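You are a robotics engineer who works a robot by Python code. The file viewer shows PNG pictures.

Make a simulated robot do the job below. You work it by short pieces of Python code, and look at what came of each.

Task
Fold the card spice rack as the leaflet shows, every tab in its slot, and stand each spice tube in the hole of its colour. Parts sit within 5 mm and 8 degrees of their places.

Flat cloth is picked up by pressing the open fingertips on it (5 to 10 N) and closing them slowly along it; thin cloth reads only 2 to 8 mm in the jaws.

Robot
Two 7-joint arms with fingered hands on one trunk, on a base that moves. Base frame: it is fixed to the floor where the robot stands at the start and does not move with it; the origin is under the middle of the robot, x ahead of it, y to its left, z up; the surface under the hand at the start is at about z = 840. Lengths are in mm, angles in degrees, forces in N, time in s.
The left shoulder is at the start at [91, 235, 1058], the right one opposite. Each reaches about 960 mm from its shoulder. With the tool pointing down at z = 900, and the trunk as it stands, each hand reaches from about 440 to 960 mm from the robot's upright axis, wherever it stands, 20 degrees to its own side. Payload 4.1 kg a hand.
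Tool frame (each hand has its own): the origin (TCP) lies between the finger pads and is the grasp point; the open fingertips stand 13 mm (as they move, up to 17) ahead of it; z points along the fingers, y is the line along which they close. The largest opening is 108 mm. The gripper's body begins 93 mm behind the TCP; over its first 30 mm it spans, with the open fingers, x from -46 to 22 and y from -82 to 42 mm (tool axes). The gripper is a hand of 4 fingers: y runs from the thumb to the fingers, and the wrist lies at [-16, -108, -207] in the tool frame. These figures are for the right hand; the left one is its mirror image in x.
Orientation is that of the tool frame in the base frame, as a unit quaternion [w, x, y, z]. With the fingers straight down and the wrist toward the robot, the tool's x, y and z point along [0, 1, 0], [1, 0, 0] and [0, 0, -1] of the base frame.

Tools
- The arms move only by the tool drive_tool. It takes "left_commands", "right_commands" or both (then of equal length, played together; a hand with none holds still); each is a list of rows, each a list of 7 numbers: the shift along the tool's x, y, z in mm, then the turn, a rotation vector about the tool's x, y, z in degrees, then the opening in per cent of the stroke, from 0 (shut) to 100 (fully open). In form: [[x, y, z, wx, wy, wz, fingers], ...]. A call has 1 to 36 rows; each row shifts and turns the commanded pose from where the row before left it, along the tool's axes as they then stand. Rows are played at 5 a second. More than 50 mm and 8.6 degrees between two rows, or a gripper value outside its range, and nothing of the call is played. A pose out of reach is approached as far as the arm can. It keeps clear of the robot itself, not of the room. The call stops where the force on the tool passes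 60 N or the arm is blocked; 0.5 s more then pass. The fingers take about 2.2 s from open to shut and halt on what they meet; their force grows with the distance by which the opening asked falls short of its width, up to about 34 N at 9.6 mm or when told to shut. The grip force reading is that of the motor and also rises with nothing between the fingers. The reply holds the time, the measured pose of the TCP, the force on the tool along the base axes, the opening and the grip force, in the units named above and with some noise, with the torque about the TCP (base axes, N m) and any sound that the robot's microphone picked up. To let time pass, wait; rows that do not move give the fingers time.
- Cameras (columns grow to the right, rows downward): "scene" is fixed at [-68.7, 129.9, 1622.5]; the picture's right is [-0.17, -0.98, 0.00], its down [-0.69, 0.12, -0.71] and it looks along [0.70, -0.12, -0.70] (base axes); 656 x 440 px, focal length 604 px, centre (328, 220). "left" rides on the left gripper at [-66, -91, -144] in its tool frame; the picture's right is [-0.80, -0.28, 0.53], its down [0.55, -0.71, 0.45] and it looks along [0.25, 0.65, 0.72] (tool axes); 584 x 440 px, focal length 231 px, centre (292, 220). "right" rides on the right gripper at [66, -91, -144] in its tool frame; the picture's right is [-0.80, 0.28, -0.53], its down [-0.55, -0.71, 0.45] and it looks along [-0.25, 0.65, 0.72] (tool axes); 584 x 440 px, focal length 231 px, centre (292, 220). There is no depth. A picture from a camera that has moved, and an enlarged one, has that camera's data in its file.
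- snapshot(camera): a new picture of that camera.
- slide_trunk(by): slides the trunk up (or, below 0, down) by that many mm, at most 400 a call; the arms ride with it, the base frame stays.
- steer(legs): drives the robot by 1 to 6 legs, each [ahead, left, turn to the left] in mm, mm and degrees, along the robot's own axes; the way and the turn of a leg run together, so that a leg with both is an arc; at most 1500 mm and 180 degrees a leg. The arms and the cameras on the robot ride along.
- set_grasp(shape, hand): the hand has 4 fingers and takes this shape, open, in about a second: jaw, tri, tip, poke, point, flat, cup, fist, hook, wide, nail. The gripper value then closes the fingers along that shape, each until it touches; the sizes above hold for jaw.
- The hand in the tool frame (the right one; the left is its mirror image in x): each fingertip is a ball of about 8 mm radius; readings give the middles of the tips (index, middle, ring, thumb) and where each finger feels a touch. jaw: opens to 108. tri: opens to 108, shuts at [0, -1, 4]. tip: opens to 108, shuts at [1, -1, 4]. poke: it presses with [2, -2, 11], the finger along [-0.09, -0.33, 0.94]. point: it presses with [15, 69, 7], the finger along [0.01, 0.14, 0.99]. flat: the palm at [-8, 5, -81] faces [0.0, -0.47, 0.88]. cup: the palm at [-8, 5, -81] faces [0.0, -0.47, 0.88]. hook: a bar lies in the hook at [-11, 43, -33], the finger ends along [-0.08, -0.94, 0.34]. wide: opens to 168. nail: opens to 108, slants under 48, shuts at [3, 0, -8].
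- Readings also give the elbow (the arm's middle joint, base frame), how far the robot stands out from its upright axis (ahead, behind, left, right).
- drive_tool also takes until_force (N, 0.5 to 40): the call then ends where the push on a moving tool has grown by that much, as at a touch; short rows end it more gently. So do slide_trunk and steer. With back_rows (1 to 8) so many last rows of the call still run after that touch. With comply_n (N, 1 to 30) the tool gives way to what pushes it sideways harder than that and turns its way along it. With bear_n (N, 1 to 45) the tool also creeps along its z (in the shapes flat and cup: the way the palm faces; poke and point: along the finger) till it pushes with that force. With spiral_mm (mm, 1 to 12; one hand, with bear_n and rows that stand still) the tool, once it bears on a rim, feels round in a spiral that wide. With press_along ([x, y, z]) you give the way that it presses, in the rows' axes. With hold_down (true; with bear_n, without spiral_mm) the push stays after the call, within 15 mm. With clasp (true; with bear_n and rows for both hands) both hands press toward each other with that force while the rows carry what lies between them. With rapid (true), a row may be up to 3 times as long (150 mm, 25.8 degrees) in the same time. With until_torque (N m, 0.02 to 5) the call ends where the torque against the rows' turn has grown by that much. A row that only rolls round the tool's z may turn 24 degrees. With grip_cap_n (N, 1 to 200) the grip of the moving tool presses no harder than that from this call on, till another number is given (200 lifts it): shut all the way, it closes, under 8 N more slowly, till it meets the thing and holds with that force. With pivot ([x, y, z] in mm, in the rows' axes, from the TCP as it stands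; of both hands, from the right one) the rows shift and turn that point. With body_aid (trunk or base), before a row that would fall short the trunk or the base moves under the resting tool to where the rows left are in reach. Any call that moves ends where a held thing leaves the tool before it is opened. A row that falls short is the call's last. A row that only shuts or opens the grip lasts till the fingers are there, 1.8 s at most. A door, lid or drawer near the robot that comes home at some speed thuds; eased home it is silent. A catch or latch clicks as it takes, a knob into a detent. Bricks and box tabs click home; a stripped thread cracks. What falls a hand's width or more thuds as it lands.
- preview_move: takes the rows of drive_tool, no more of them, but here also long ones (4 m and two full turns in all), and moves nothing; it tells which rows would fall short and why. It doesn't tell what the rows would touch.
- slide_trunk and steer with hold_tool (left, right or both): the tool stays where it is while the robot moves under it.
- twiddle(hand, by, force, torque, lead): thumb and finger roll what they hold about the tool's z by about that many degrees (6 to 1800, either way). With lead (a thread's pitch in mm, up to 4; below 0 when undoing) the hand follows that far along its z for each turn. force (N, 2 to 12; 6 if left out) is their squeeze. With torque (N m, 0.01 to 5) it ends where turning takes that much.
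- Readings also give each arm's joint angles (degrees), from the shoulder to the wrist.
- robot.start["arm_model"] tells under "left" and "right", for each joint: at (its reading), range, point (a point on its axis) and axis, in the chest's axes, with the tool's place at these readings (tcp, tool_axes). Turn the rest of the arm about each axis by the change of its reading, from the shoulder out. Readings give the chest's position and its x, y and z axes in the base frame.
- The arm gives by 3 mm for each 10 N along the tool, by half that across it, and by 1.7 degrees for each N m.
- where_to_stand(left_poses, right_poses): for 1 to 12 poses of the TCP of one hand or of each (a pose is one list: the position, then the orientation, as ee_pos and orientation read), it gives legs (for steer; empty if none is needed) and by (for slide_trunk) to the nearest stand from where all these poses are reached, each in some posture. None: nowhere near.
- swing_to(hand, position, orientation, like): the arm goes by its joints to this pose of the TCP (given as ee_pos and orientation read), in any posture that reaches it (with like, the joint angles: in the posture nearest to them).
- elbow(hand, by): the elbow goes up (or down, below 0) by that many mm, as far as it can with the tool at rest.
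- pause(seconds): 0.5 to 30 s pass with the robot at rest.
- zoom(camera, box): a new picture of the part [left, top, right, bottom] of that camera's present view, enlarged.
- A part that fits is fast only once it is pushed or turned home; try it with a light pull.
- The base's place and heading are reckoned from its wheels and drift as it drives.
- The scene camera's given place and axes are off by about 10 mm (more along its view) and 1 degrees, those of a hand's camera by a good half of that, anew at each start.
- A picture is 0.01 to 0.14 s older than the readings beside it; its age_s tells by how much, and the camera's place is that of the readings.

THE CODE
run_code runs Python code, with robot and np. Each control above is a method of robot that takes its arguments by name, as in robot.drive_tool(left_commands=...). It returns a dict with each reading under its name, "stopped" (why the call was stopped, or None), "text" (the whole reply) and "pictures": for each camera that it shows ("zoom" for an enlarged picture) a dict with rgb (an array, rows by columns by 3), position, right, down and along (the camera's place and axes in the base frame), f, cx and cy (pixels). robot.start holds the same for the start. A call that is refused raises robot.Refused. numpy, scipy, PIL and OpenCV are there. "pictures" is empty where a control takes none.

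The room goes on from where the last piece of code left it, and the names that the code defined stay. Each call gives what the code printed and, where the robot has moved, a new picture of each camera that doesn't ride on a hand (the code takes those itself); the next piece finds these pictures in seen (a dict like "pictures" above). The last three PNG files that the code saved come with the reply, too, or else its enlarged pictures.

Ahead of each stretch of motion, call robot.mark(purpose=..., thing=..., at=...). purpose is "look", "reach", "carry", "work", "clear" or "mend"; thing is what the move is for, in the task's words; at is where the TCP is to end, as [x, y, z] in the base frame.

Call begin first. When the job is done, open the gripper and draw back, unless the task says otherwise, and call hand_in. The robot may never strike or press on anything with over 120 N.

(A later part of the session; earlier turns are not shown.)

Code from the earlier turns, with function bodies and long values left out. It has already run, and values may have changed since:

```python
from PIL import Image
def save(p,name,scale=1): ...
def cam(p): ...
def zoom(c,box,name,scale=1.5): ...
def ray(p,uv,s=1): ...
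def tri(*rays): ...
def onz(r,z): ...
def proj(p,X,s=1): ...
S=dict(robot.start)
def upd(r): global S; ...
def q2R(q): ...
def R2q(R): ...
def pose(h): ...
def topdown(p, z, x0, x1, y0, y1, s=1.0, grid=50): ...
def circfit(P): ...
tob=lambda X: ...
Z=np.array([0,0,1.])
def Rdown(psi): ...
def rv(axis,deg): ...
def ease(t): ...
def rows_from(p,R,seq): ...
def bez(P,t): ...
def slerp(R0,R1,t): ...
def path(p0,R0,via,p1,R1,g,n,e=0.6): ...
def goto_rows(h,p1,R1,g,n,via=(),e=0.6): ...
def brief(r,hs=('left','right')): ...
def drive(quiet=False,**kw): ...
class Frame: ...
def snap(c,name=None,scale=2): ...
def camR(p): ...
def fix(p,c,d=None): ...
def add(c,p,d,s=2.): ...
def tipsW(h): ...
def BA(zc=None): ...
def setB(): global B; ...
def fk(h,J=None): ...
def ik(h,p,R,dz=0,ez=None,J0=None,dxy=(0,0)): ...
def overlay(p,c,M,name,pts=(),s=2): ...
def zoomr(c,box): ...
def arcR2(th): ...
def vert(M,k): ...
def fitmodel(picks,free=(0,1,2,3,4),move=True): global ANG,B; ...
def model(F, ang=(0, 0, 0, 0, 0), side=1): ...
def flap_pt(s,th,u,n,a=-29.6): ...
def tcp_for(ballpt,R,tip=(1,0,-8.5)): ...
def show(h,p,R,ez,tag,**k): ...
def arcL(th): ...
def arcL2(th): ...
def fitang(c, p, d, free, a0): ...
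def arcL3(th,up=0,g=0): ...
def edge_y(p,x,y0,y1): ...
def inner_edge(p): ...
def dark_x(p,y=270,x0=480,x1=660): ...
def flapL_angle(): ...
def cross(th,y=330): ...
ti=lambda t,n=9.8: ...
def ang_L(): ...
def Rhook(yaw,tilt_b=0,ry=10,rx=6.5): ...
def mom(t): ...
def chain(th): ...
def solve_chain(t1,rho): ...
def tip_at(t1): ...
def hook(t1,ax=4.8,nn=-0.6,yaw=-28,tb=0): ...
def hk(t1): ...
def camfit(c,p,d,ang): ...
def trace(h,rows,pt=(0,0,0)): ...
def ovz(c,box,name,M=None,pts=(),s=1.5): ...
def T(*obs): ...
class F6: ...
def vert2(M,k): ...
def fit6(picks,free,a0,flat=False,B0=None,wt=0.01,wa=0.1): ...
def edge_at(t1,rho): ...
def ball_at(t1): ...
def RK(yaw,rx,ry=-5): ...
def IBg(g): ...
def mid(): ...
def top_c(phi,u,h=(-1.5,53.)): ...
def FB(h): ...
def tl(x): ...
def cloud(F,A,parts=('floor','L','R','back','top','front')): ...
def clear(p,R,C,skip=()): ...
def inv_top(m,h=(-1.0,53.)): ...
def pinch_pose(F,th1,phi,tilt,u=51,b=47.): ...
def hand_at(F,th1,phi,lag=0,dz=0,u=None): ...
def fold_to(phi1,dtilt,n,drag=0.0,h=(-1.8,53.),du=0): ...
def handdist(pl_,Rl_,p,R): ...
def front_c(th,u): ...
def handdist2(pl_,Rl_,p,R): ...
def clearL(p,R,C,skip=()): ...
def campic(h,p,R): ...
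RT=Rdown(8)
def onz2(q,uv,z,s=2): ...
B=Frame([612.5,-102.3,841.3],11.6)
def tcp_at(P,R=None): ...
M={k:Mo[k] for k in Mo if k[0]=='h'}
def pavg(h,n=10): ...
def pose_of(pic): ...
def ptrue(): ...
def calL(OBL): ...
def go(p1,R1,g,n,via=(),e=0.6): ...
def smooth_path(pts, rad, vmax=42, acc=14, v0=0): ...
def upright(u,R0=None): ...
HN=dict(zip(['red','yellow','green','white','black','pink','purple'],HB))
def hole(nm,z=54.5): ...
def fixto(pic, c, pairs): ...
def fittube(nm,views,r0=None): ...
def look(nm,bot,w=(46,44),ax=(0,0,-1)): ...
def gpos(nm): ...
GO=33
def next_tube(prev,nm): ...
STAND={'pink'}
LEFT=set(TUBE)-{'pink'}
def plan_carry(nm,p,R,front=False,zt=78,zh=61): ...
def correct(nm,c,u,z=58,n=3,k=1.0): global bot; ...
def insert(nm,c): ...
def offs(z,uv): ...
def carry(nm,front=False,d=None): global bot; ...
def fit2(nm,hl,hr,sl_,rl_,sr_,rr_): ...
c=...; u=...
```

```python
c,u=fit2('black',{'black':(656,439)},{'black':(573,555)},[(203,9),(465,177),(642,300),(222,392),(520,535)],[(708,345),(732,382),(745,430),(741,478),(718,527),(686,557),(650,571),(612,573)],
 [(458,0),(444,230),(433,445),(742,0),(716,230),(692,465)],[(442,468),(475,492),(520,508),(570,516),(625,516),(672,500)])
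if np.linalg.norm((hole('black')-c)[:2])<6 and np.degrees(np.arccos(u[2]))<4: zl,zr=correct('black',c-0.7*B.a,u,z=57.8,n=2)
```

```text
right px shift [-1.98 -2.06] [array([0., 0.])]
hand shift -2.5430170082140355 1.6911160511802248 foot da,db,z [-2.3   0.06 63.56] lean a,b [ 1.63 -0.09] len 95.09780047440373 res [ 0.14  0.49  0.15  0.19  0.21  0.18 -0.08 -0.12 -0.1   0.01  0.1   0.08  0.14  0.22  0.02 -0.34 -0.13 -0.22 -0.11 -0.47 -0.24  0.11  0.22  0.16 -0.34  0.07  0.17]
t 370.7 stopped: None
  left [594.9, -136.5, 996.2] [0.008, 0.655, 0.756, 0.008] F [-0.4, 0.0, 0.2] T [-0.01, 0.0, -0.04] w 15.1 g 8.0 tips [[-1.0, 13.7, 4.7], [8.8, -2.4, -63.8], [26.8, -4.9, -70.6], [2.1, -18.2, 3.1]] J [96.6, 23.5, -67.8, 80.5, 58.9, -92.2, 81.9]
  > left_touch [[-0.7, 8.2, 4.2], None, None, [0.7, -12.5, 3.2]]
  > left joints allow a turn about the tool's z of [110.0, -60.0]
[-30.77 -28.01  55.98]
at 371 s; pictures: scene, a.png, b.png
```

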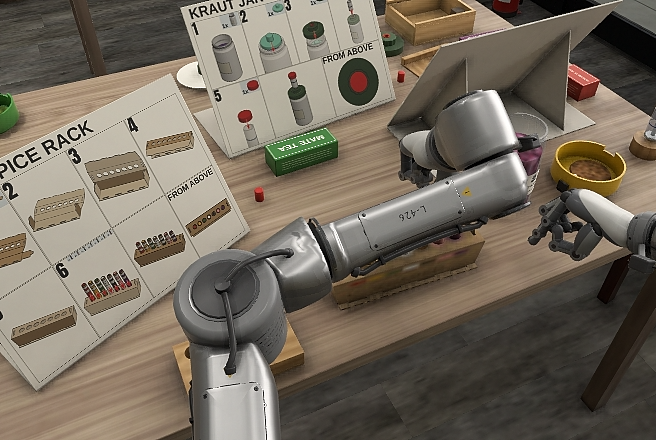

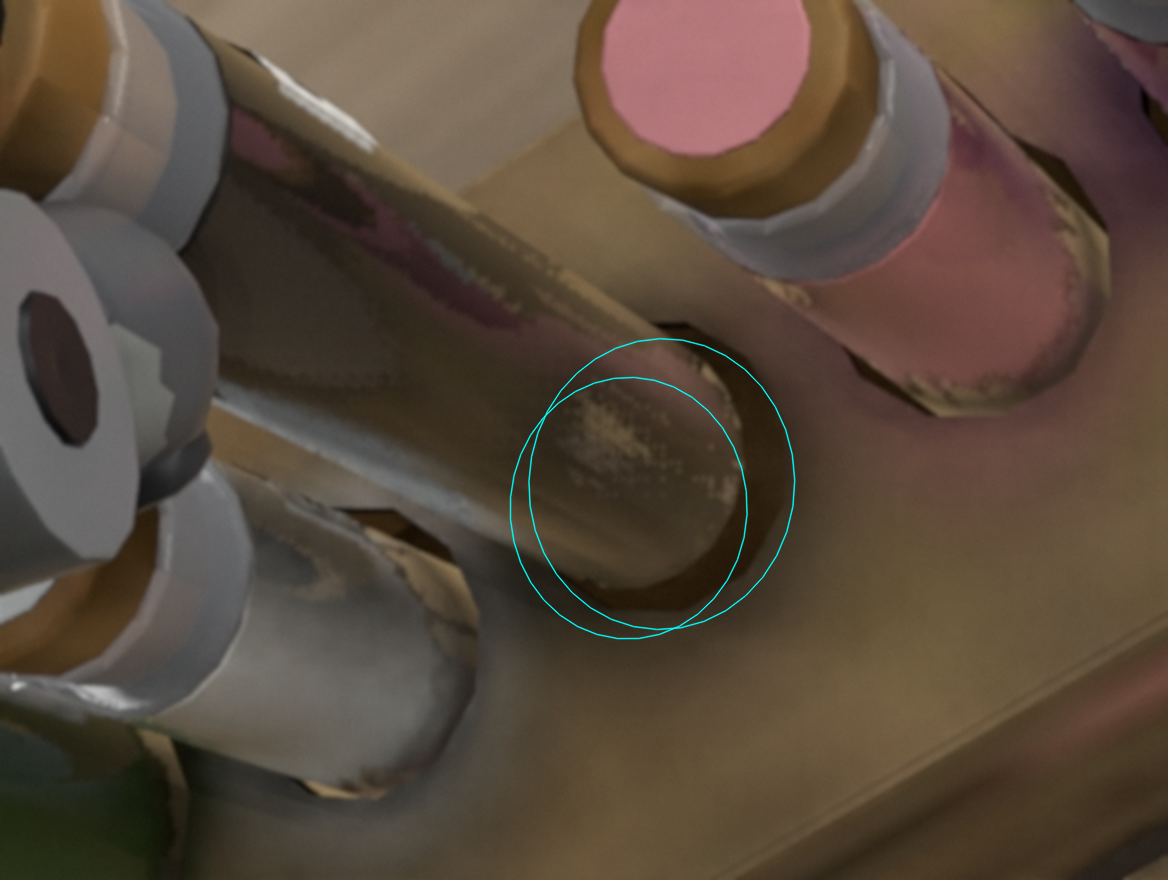

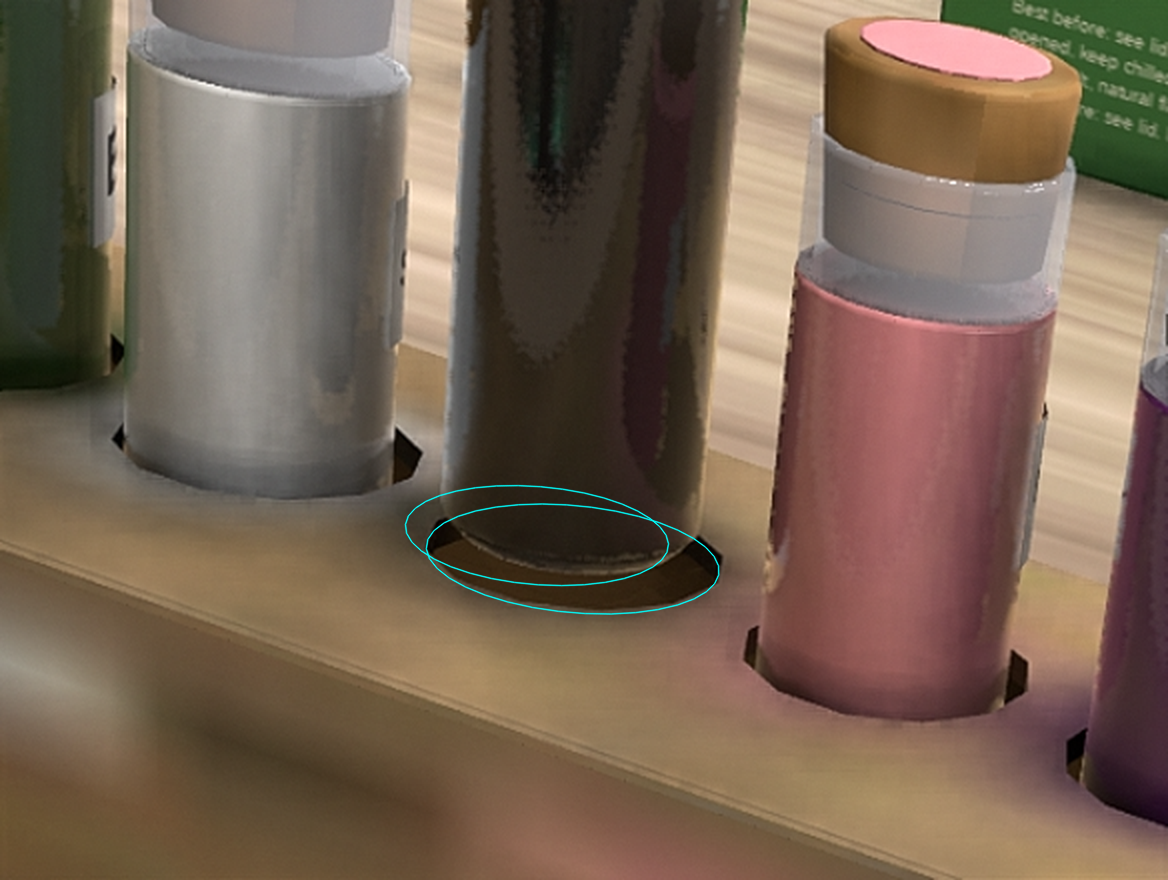

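```python
c,u=fit2('black',{'black':(653,466)},{'black':(575,555)},[(192,18),(455,192),(655,324),(217,402),(500,540)],[(700,357),(728,395),(743,445),(740,495),(718,543),(685,575),(648,588),(610,588)],
 [(469,0),(455,250),(441,495),(747,0),(724,260),(701,520)],[(450,520),(480,545),(525,561),(575,569),(630,569),(680,554)])
if np.linalg.norm((hole('black')-c)[:2])<2.6 and np.degrees(np.arccos(u[2]))<1.5: dn_,L=insert('black',c)
```

```text
right px shift [-0.73 -2.52] [array([0., 0.])]
hand shift -1.2917903430317588 0.16447649672250478 foot da,db,z [ 0.59  1.   57.35] lean a,b [ 0.61 -0.08] len 93.59168183084489 res [ 0.2   0.2   0.22 -0.11  0.    0.04 -0.18 -0.18 -0.06  0.07  0.21  0.09  0.02  0.16  0.06 -0.02 -0.28 -0.1   0.09 -0.37 -0.19  0.02  0.12  0.15 -0.12 -0.1   0.23]
shift -0.5917959420980949 -0.9971456488977295 depth 55.35379913638599
t 374.3 stopped: stopped in row 16 (left hand): the force on the tool changed by as much as was asked; the commanded pose now lies on the row's line, as far along as the tool got
  left [595.5, -138.6, 943.6] [0.007, 0.656, 0.755, 0.007] F [-0.7, -0.5, 0.4] T [-0.01, 0.02, -0.01] w 14.2 g 8.6 tips [[-1.0, 13.7, 4.7], [8.8, -2.4, -63.8], [26.8, -4.9, -70.6], [0.6, -18.4, 3.1]] J [92.5, 23.0, -70.6, 82.5, 55.5, -89.6, 84.9]
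  > left_touch [[-1.2, 8.6, 5.2], None, None, [1.1, -12.2, 3.2]]
  > left joints allow a turn about the tool's z of [110.0, -60.0]
  > stopped in row 16 (left hand) the force on the tool changed by as much as was asked; the commanded pose now lies on the row's line, as far along as the tool got
went down 53.6611127007144
at 374 s; pictures: scene, c.png
```

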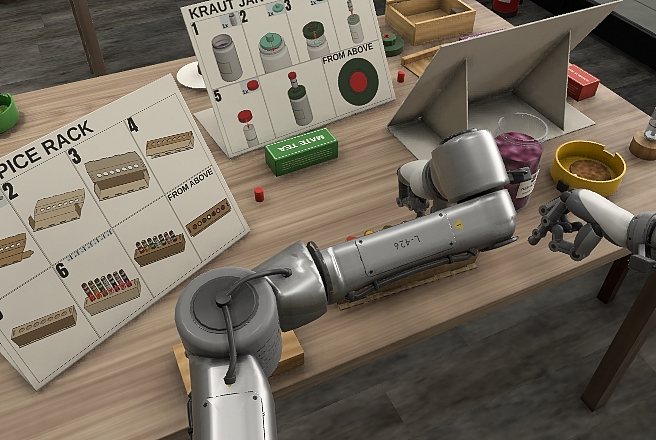

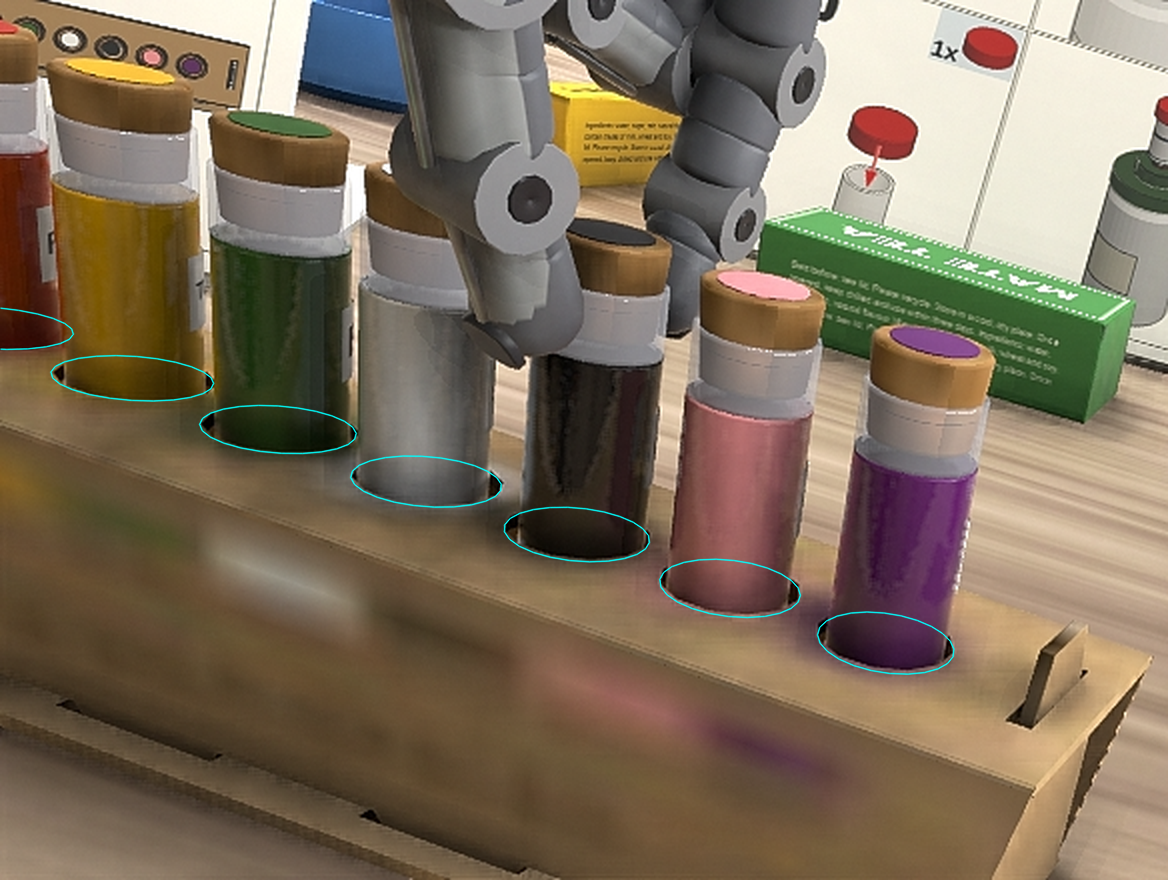

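```python
p,R=ptrue(); end=np.array([480,120,1035.]); pR,RR=pose('right')
P,f=smooth_path([p,np.r_[p[:2],1020],end],[(40,60)],vmax=46,acc=15)
sl=[(q,slerp(R,RT,t),GO if q[2]<990 else 100) for q,t in zip(P,f)]
sr=path(pR,RR,[],pR+Z*50-B.b*35-B.a*10,rv(Z,-6)@RR,100,len(sl))
rl=rows_from(p,R,sl); rr=rows_from(pR,RR,sr)
pv=robot.preview_move(left_commands=rl,right_commands=rr); print(pv['text'])
print([round(handdist(a[0],a[1],b[0],b[1])[0]) for a,b in zip(sl,sr)])
if 'every row is in reach' in pv['text']:
    robot.mark(purpose='clear',thing='black spice tube',at=list(map(float,end)))
    r=drive(left_commands=[[0,0,0,0,0,0,GO]],quiet=True); print(r['stopped'],S['left_width'])
    if S['left_width']>30:
        r=drive(left_commands=rl,right_commands=rr)
        z1=ovz('scene',[305,180,500,320],'a.png',s=2); z2=ovz('right',[0,100,300,340],'b.png',s=2); ps=snap('scene','s.png')
```

```text
every row is in reach
left fingertips at the last pose, as now bent (base frame): [[494.0, 122.0, 1030.0], [477.0, 130.0, 1098.0], [471.0, 147.0, 1105.0], [462.0, 118.0, 1031.0]]
right fingertips at the last pose, as now bent (base frame): [[543.0, -342.0, 973.0], [524.0, -378.0, 1011.0], [522.0, -398.0, 1010.0], [522.0, -361.0, 1011.0]]
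[112, 124, 153, 189, 214, 244, 278, 313, 345, 365, 373]
None 38.4
t 378.6 stopped: None
  left [479.9, 118.6, 1032.7] [0.005, 0.656, 0.755, 0.0] F [-0.8, -0.7, 0.1] T [0.03, 0.01, 0.03] w 101.5 g 0.1 tips [[-0.6, 61.6, 3.4], [10.5, -4.2, -51.1], [27.2, -7.0, -59.7], [6.7, -61.5, 2.2]] J [83.8, 63.2, -54.1, 122.2, 69.8, -97.4, 81.0]
  right [542.3, -346.9, 974.9] [-0.006, 0.601, 0.742, 0.296] F [0.1, -0.3, -0.9] T [0.02, 0.03, -0.03] w 0.0 g 0.1 tips [[1.9, -0.2, 2.9], [-9.1, -3.6, -50.9], [-27.1, -8.2, -60.3], [5.4, -4.3, -43.6]] J [50.6, 80.2, -39.1, 98.5, -93.4, 31.8, -152.6]
  > left joints allow a turn about the tool's z of [220.0, -140.0]
  > right joints allow a turn about the tool's z of [350.0, 0.0]
at 381 s; pictures: scene, a.png, b.png, s.png
```

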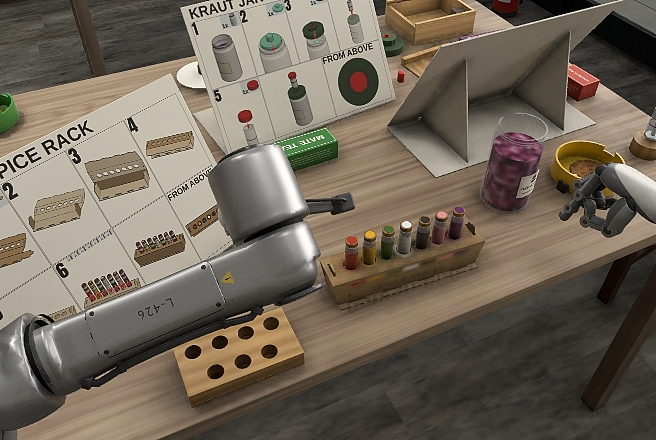

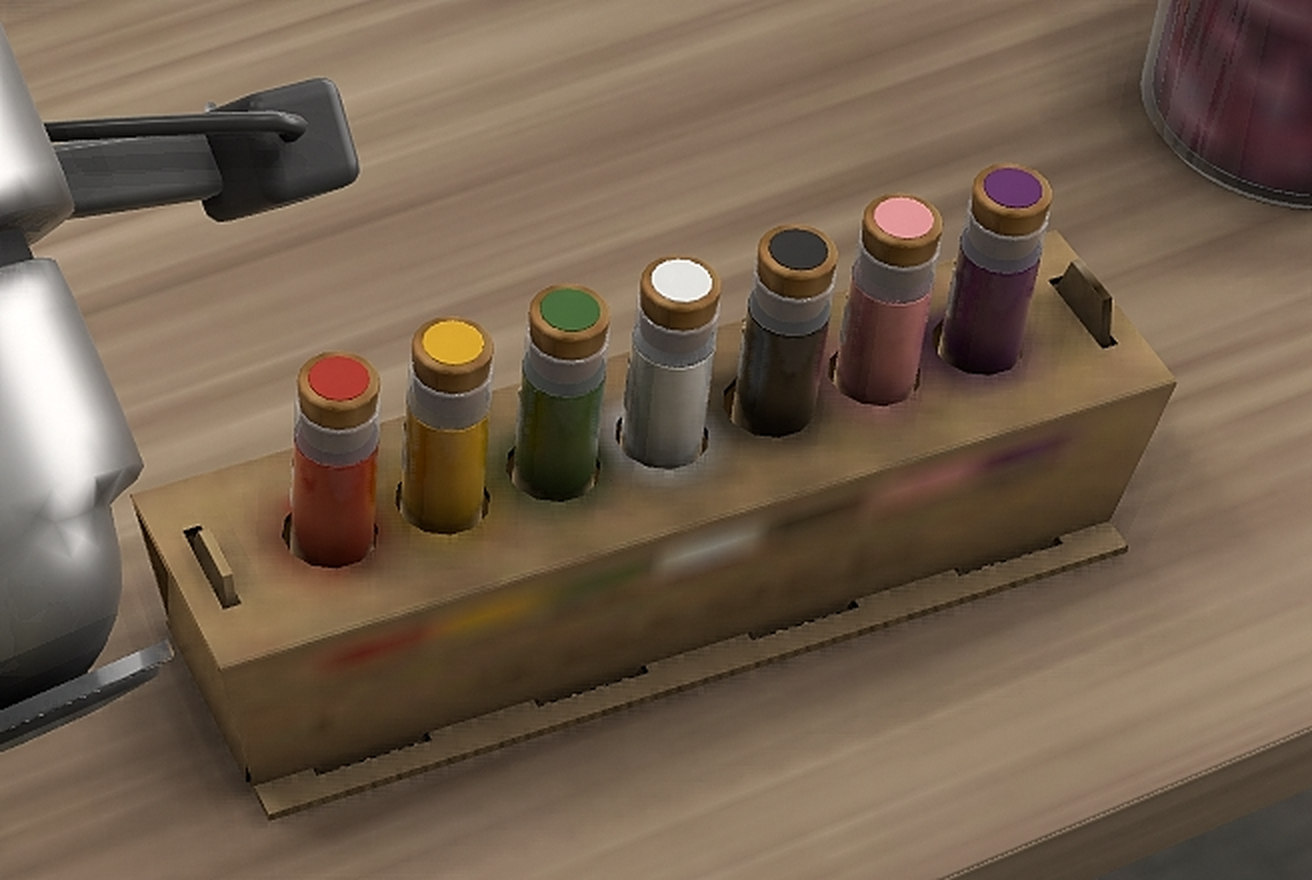

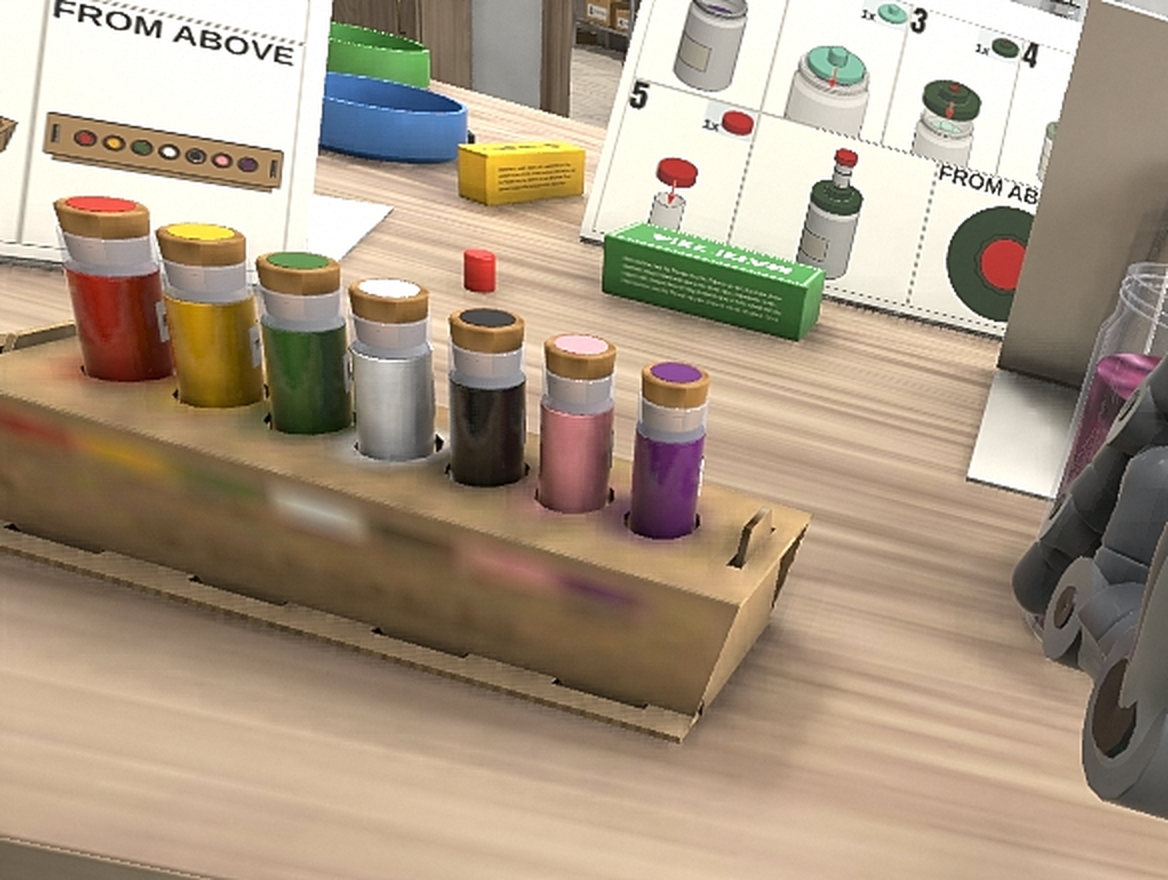

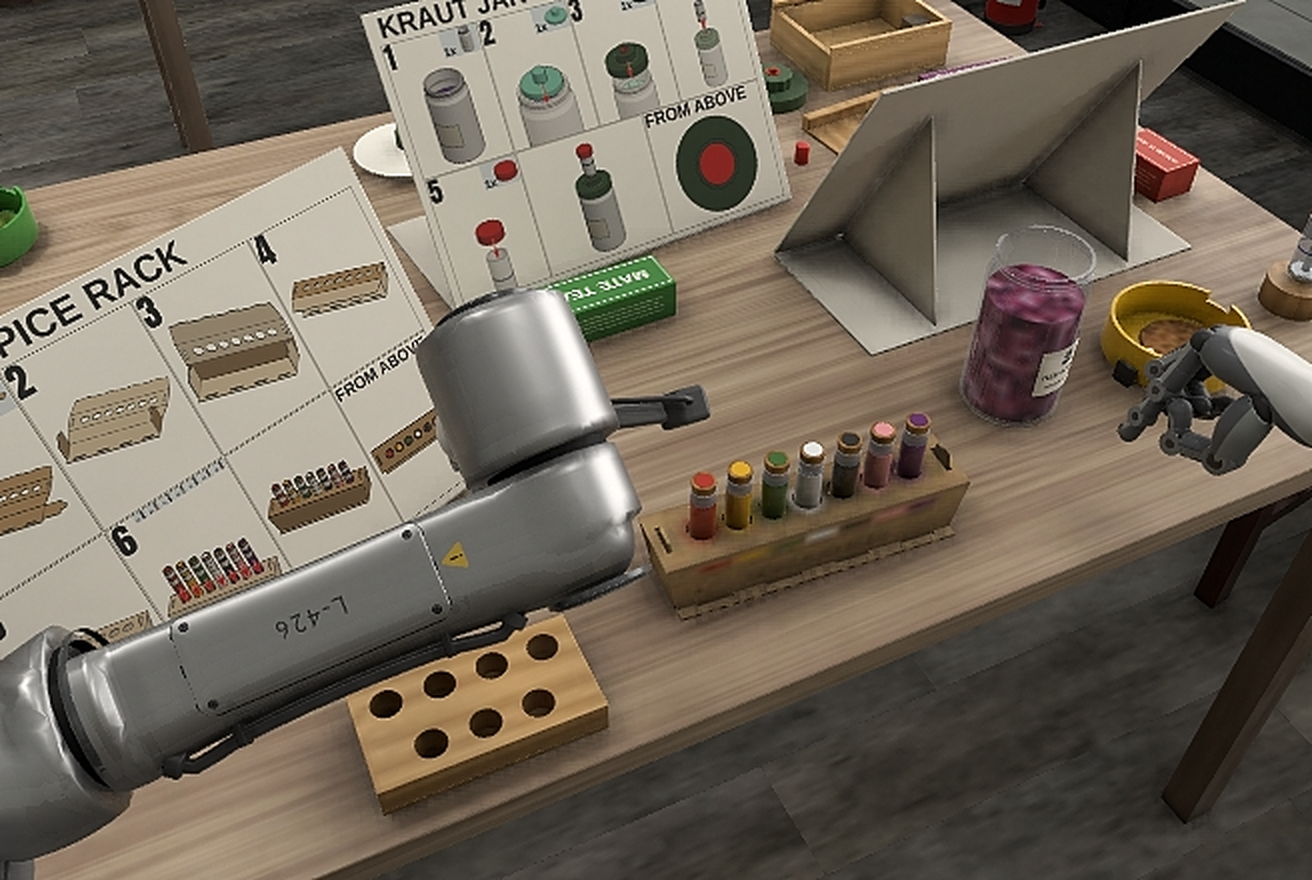

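```python
robot.mark(purpose='clear',thing='spice rack',at=list(map(float,pose('right')[0])))
r=upd(robot.set_grasp(shape='jaw',hand='right')); print(r['stopped'],r['right_width'],r['left_width'])
tops={'red':(338,378),'yellow':(452,343),'green':(569,309),'white':(681,281),'black':(797,248),'pink':(903,218),'purple':(1013,187)}
q=fix(z1,'scene')
for k,uv in tops.items(): print(k,B.l(onz(ray(q,uv,2),841.3+109.5))[:2]-[-29.9,HN[k]])
ps=snap('scene'); s0=robot.start['pictures']['scene']['rgb']
Image.fromarray(np.vstack([s0,ps['rgb']]).astype(np.uint8)).resize((984,1320),Image.LANCZOS).save('s.png')
pl=snap('left','l.png')
```

```text
None 100.6 101.5
red [ 0.5  -0.63]
yellow [ 1.37 -0.26]
green [ 1.67 -1.03]
white [ 0.51 -0.26]
black [ 0.58 -1.76]
pink [ 0.59 -0.95]
purple [ 0.56 -1.79]
at 384 s; pictures: scene, s.png, l.png
```

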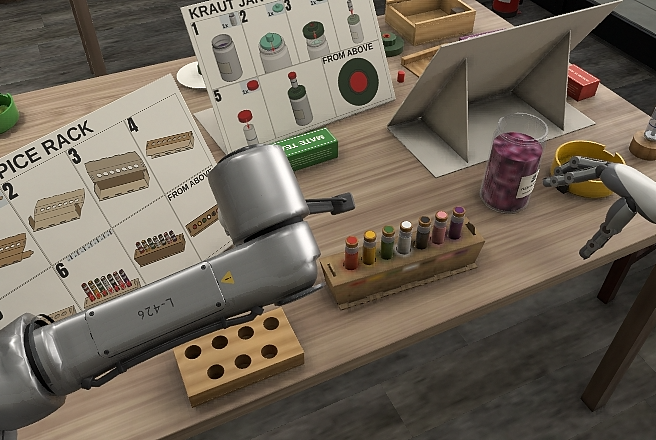

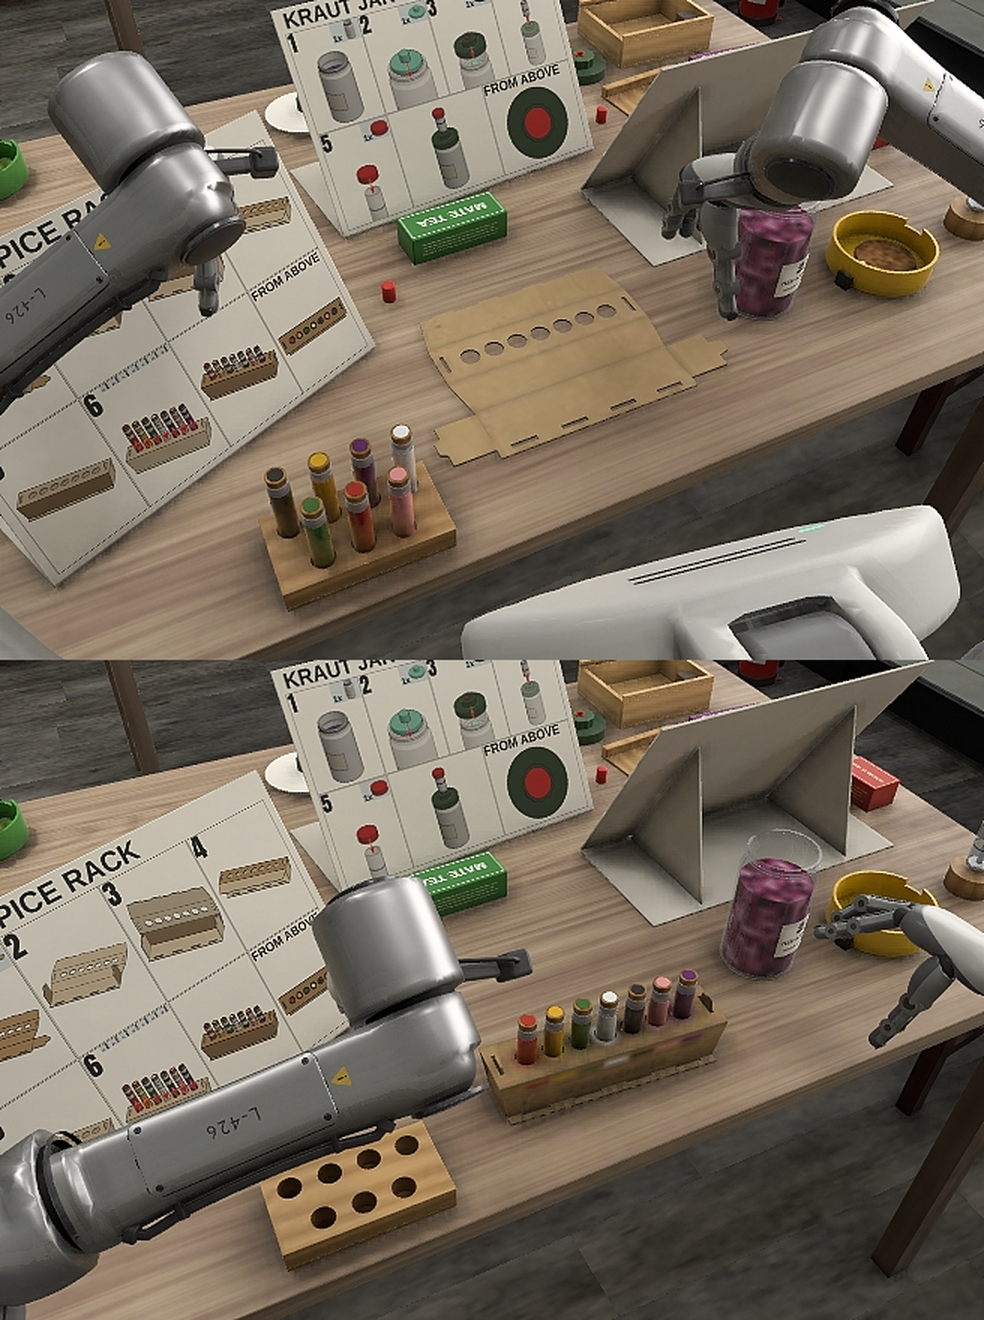

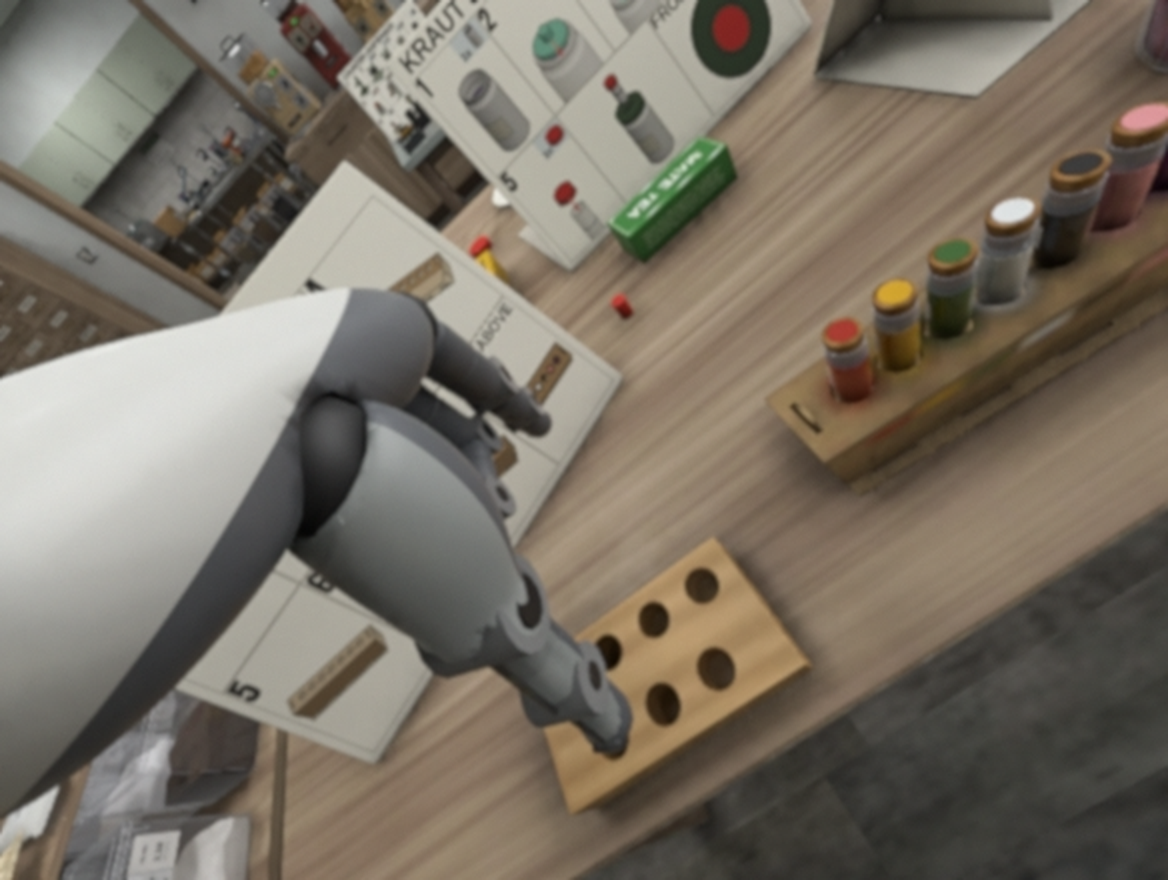

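Request:
hand_in()

```text
Handed in.
```

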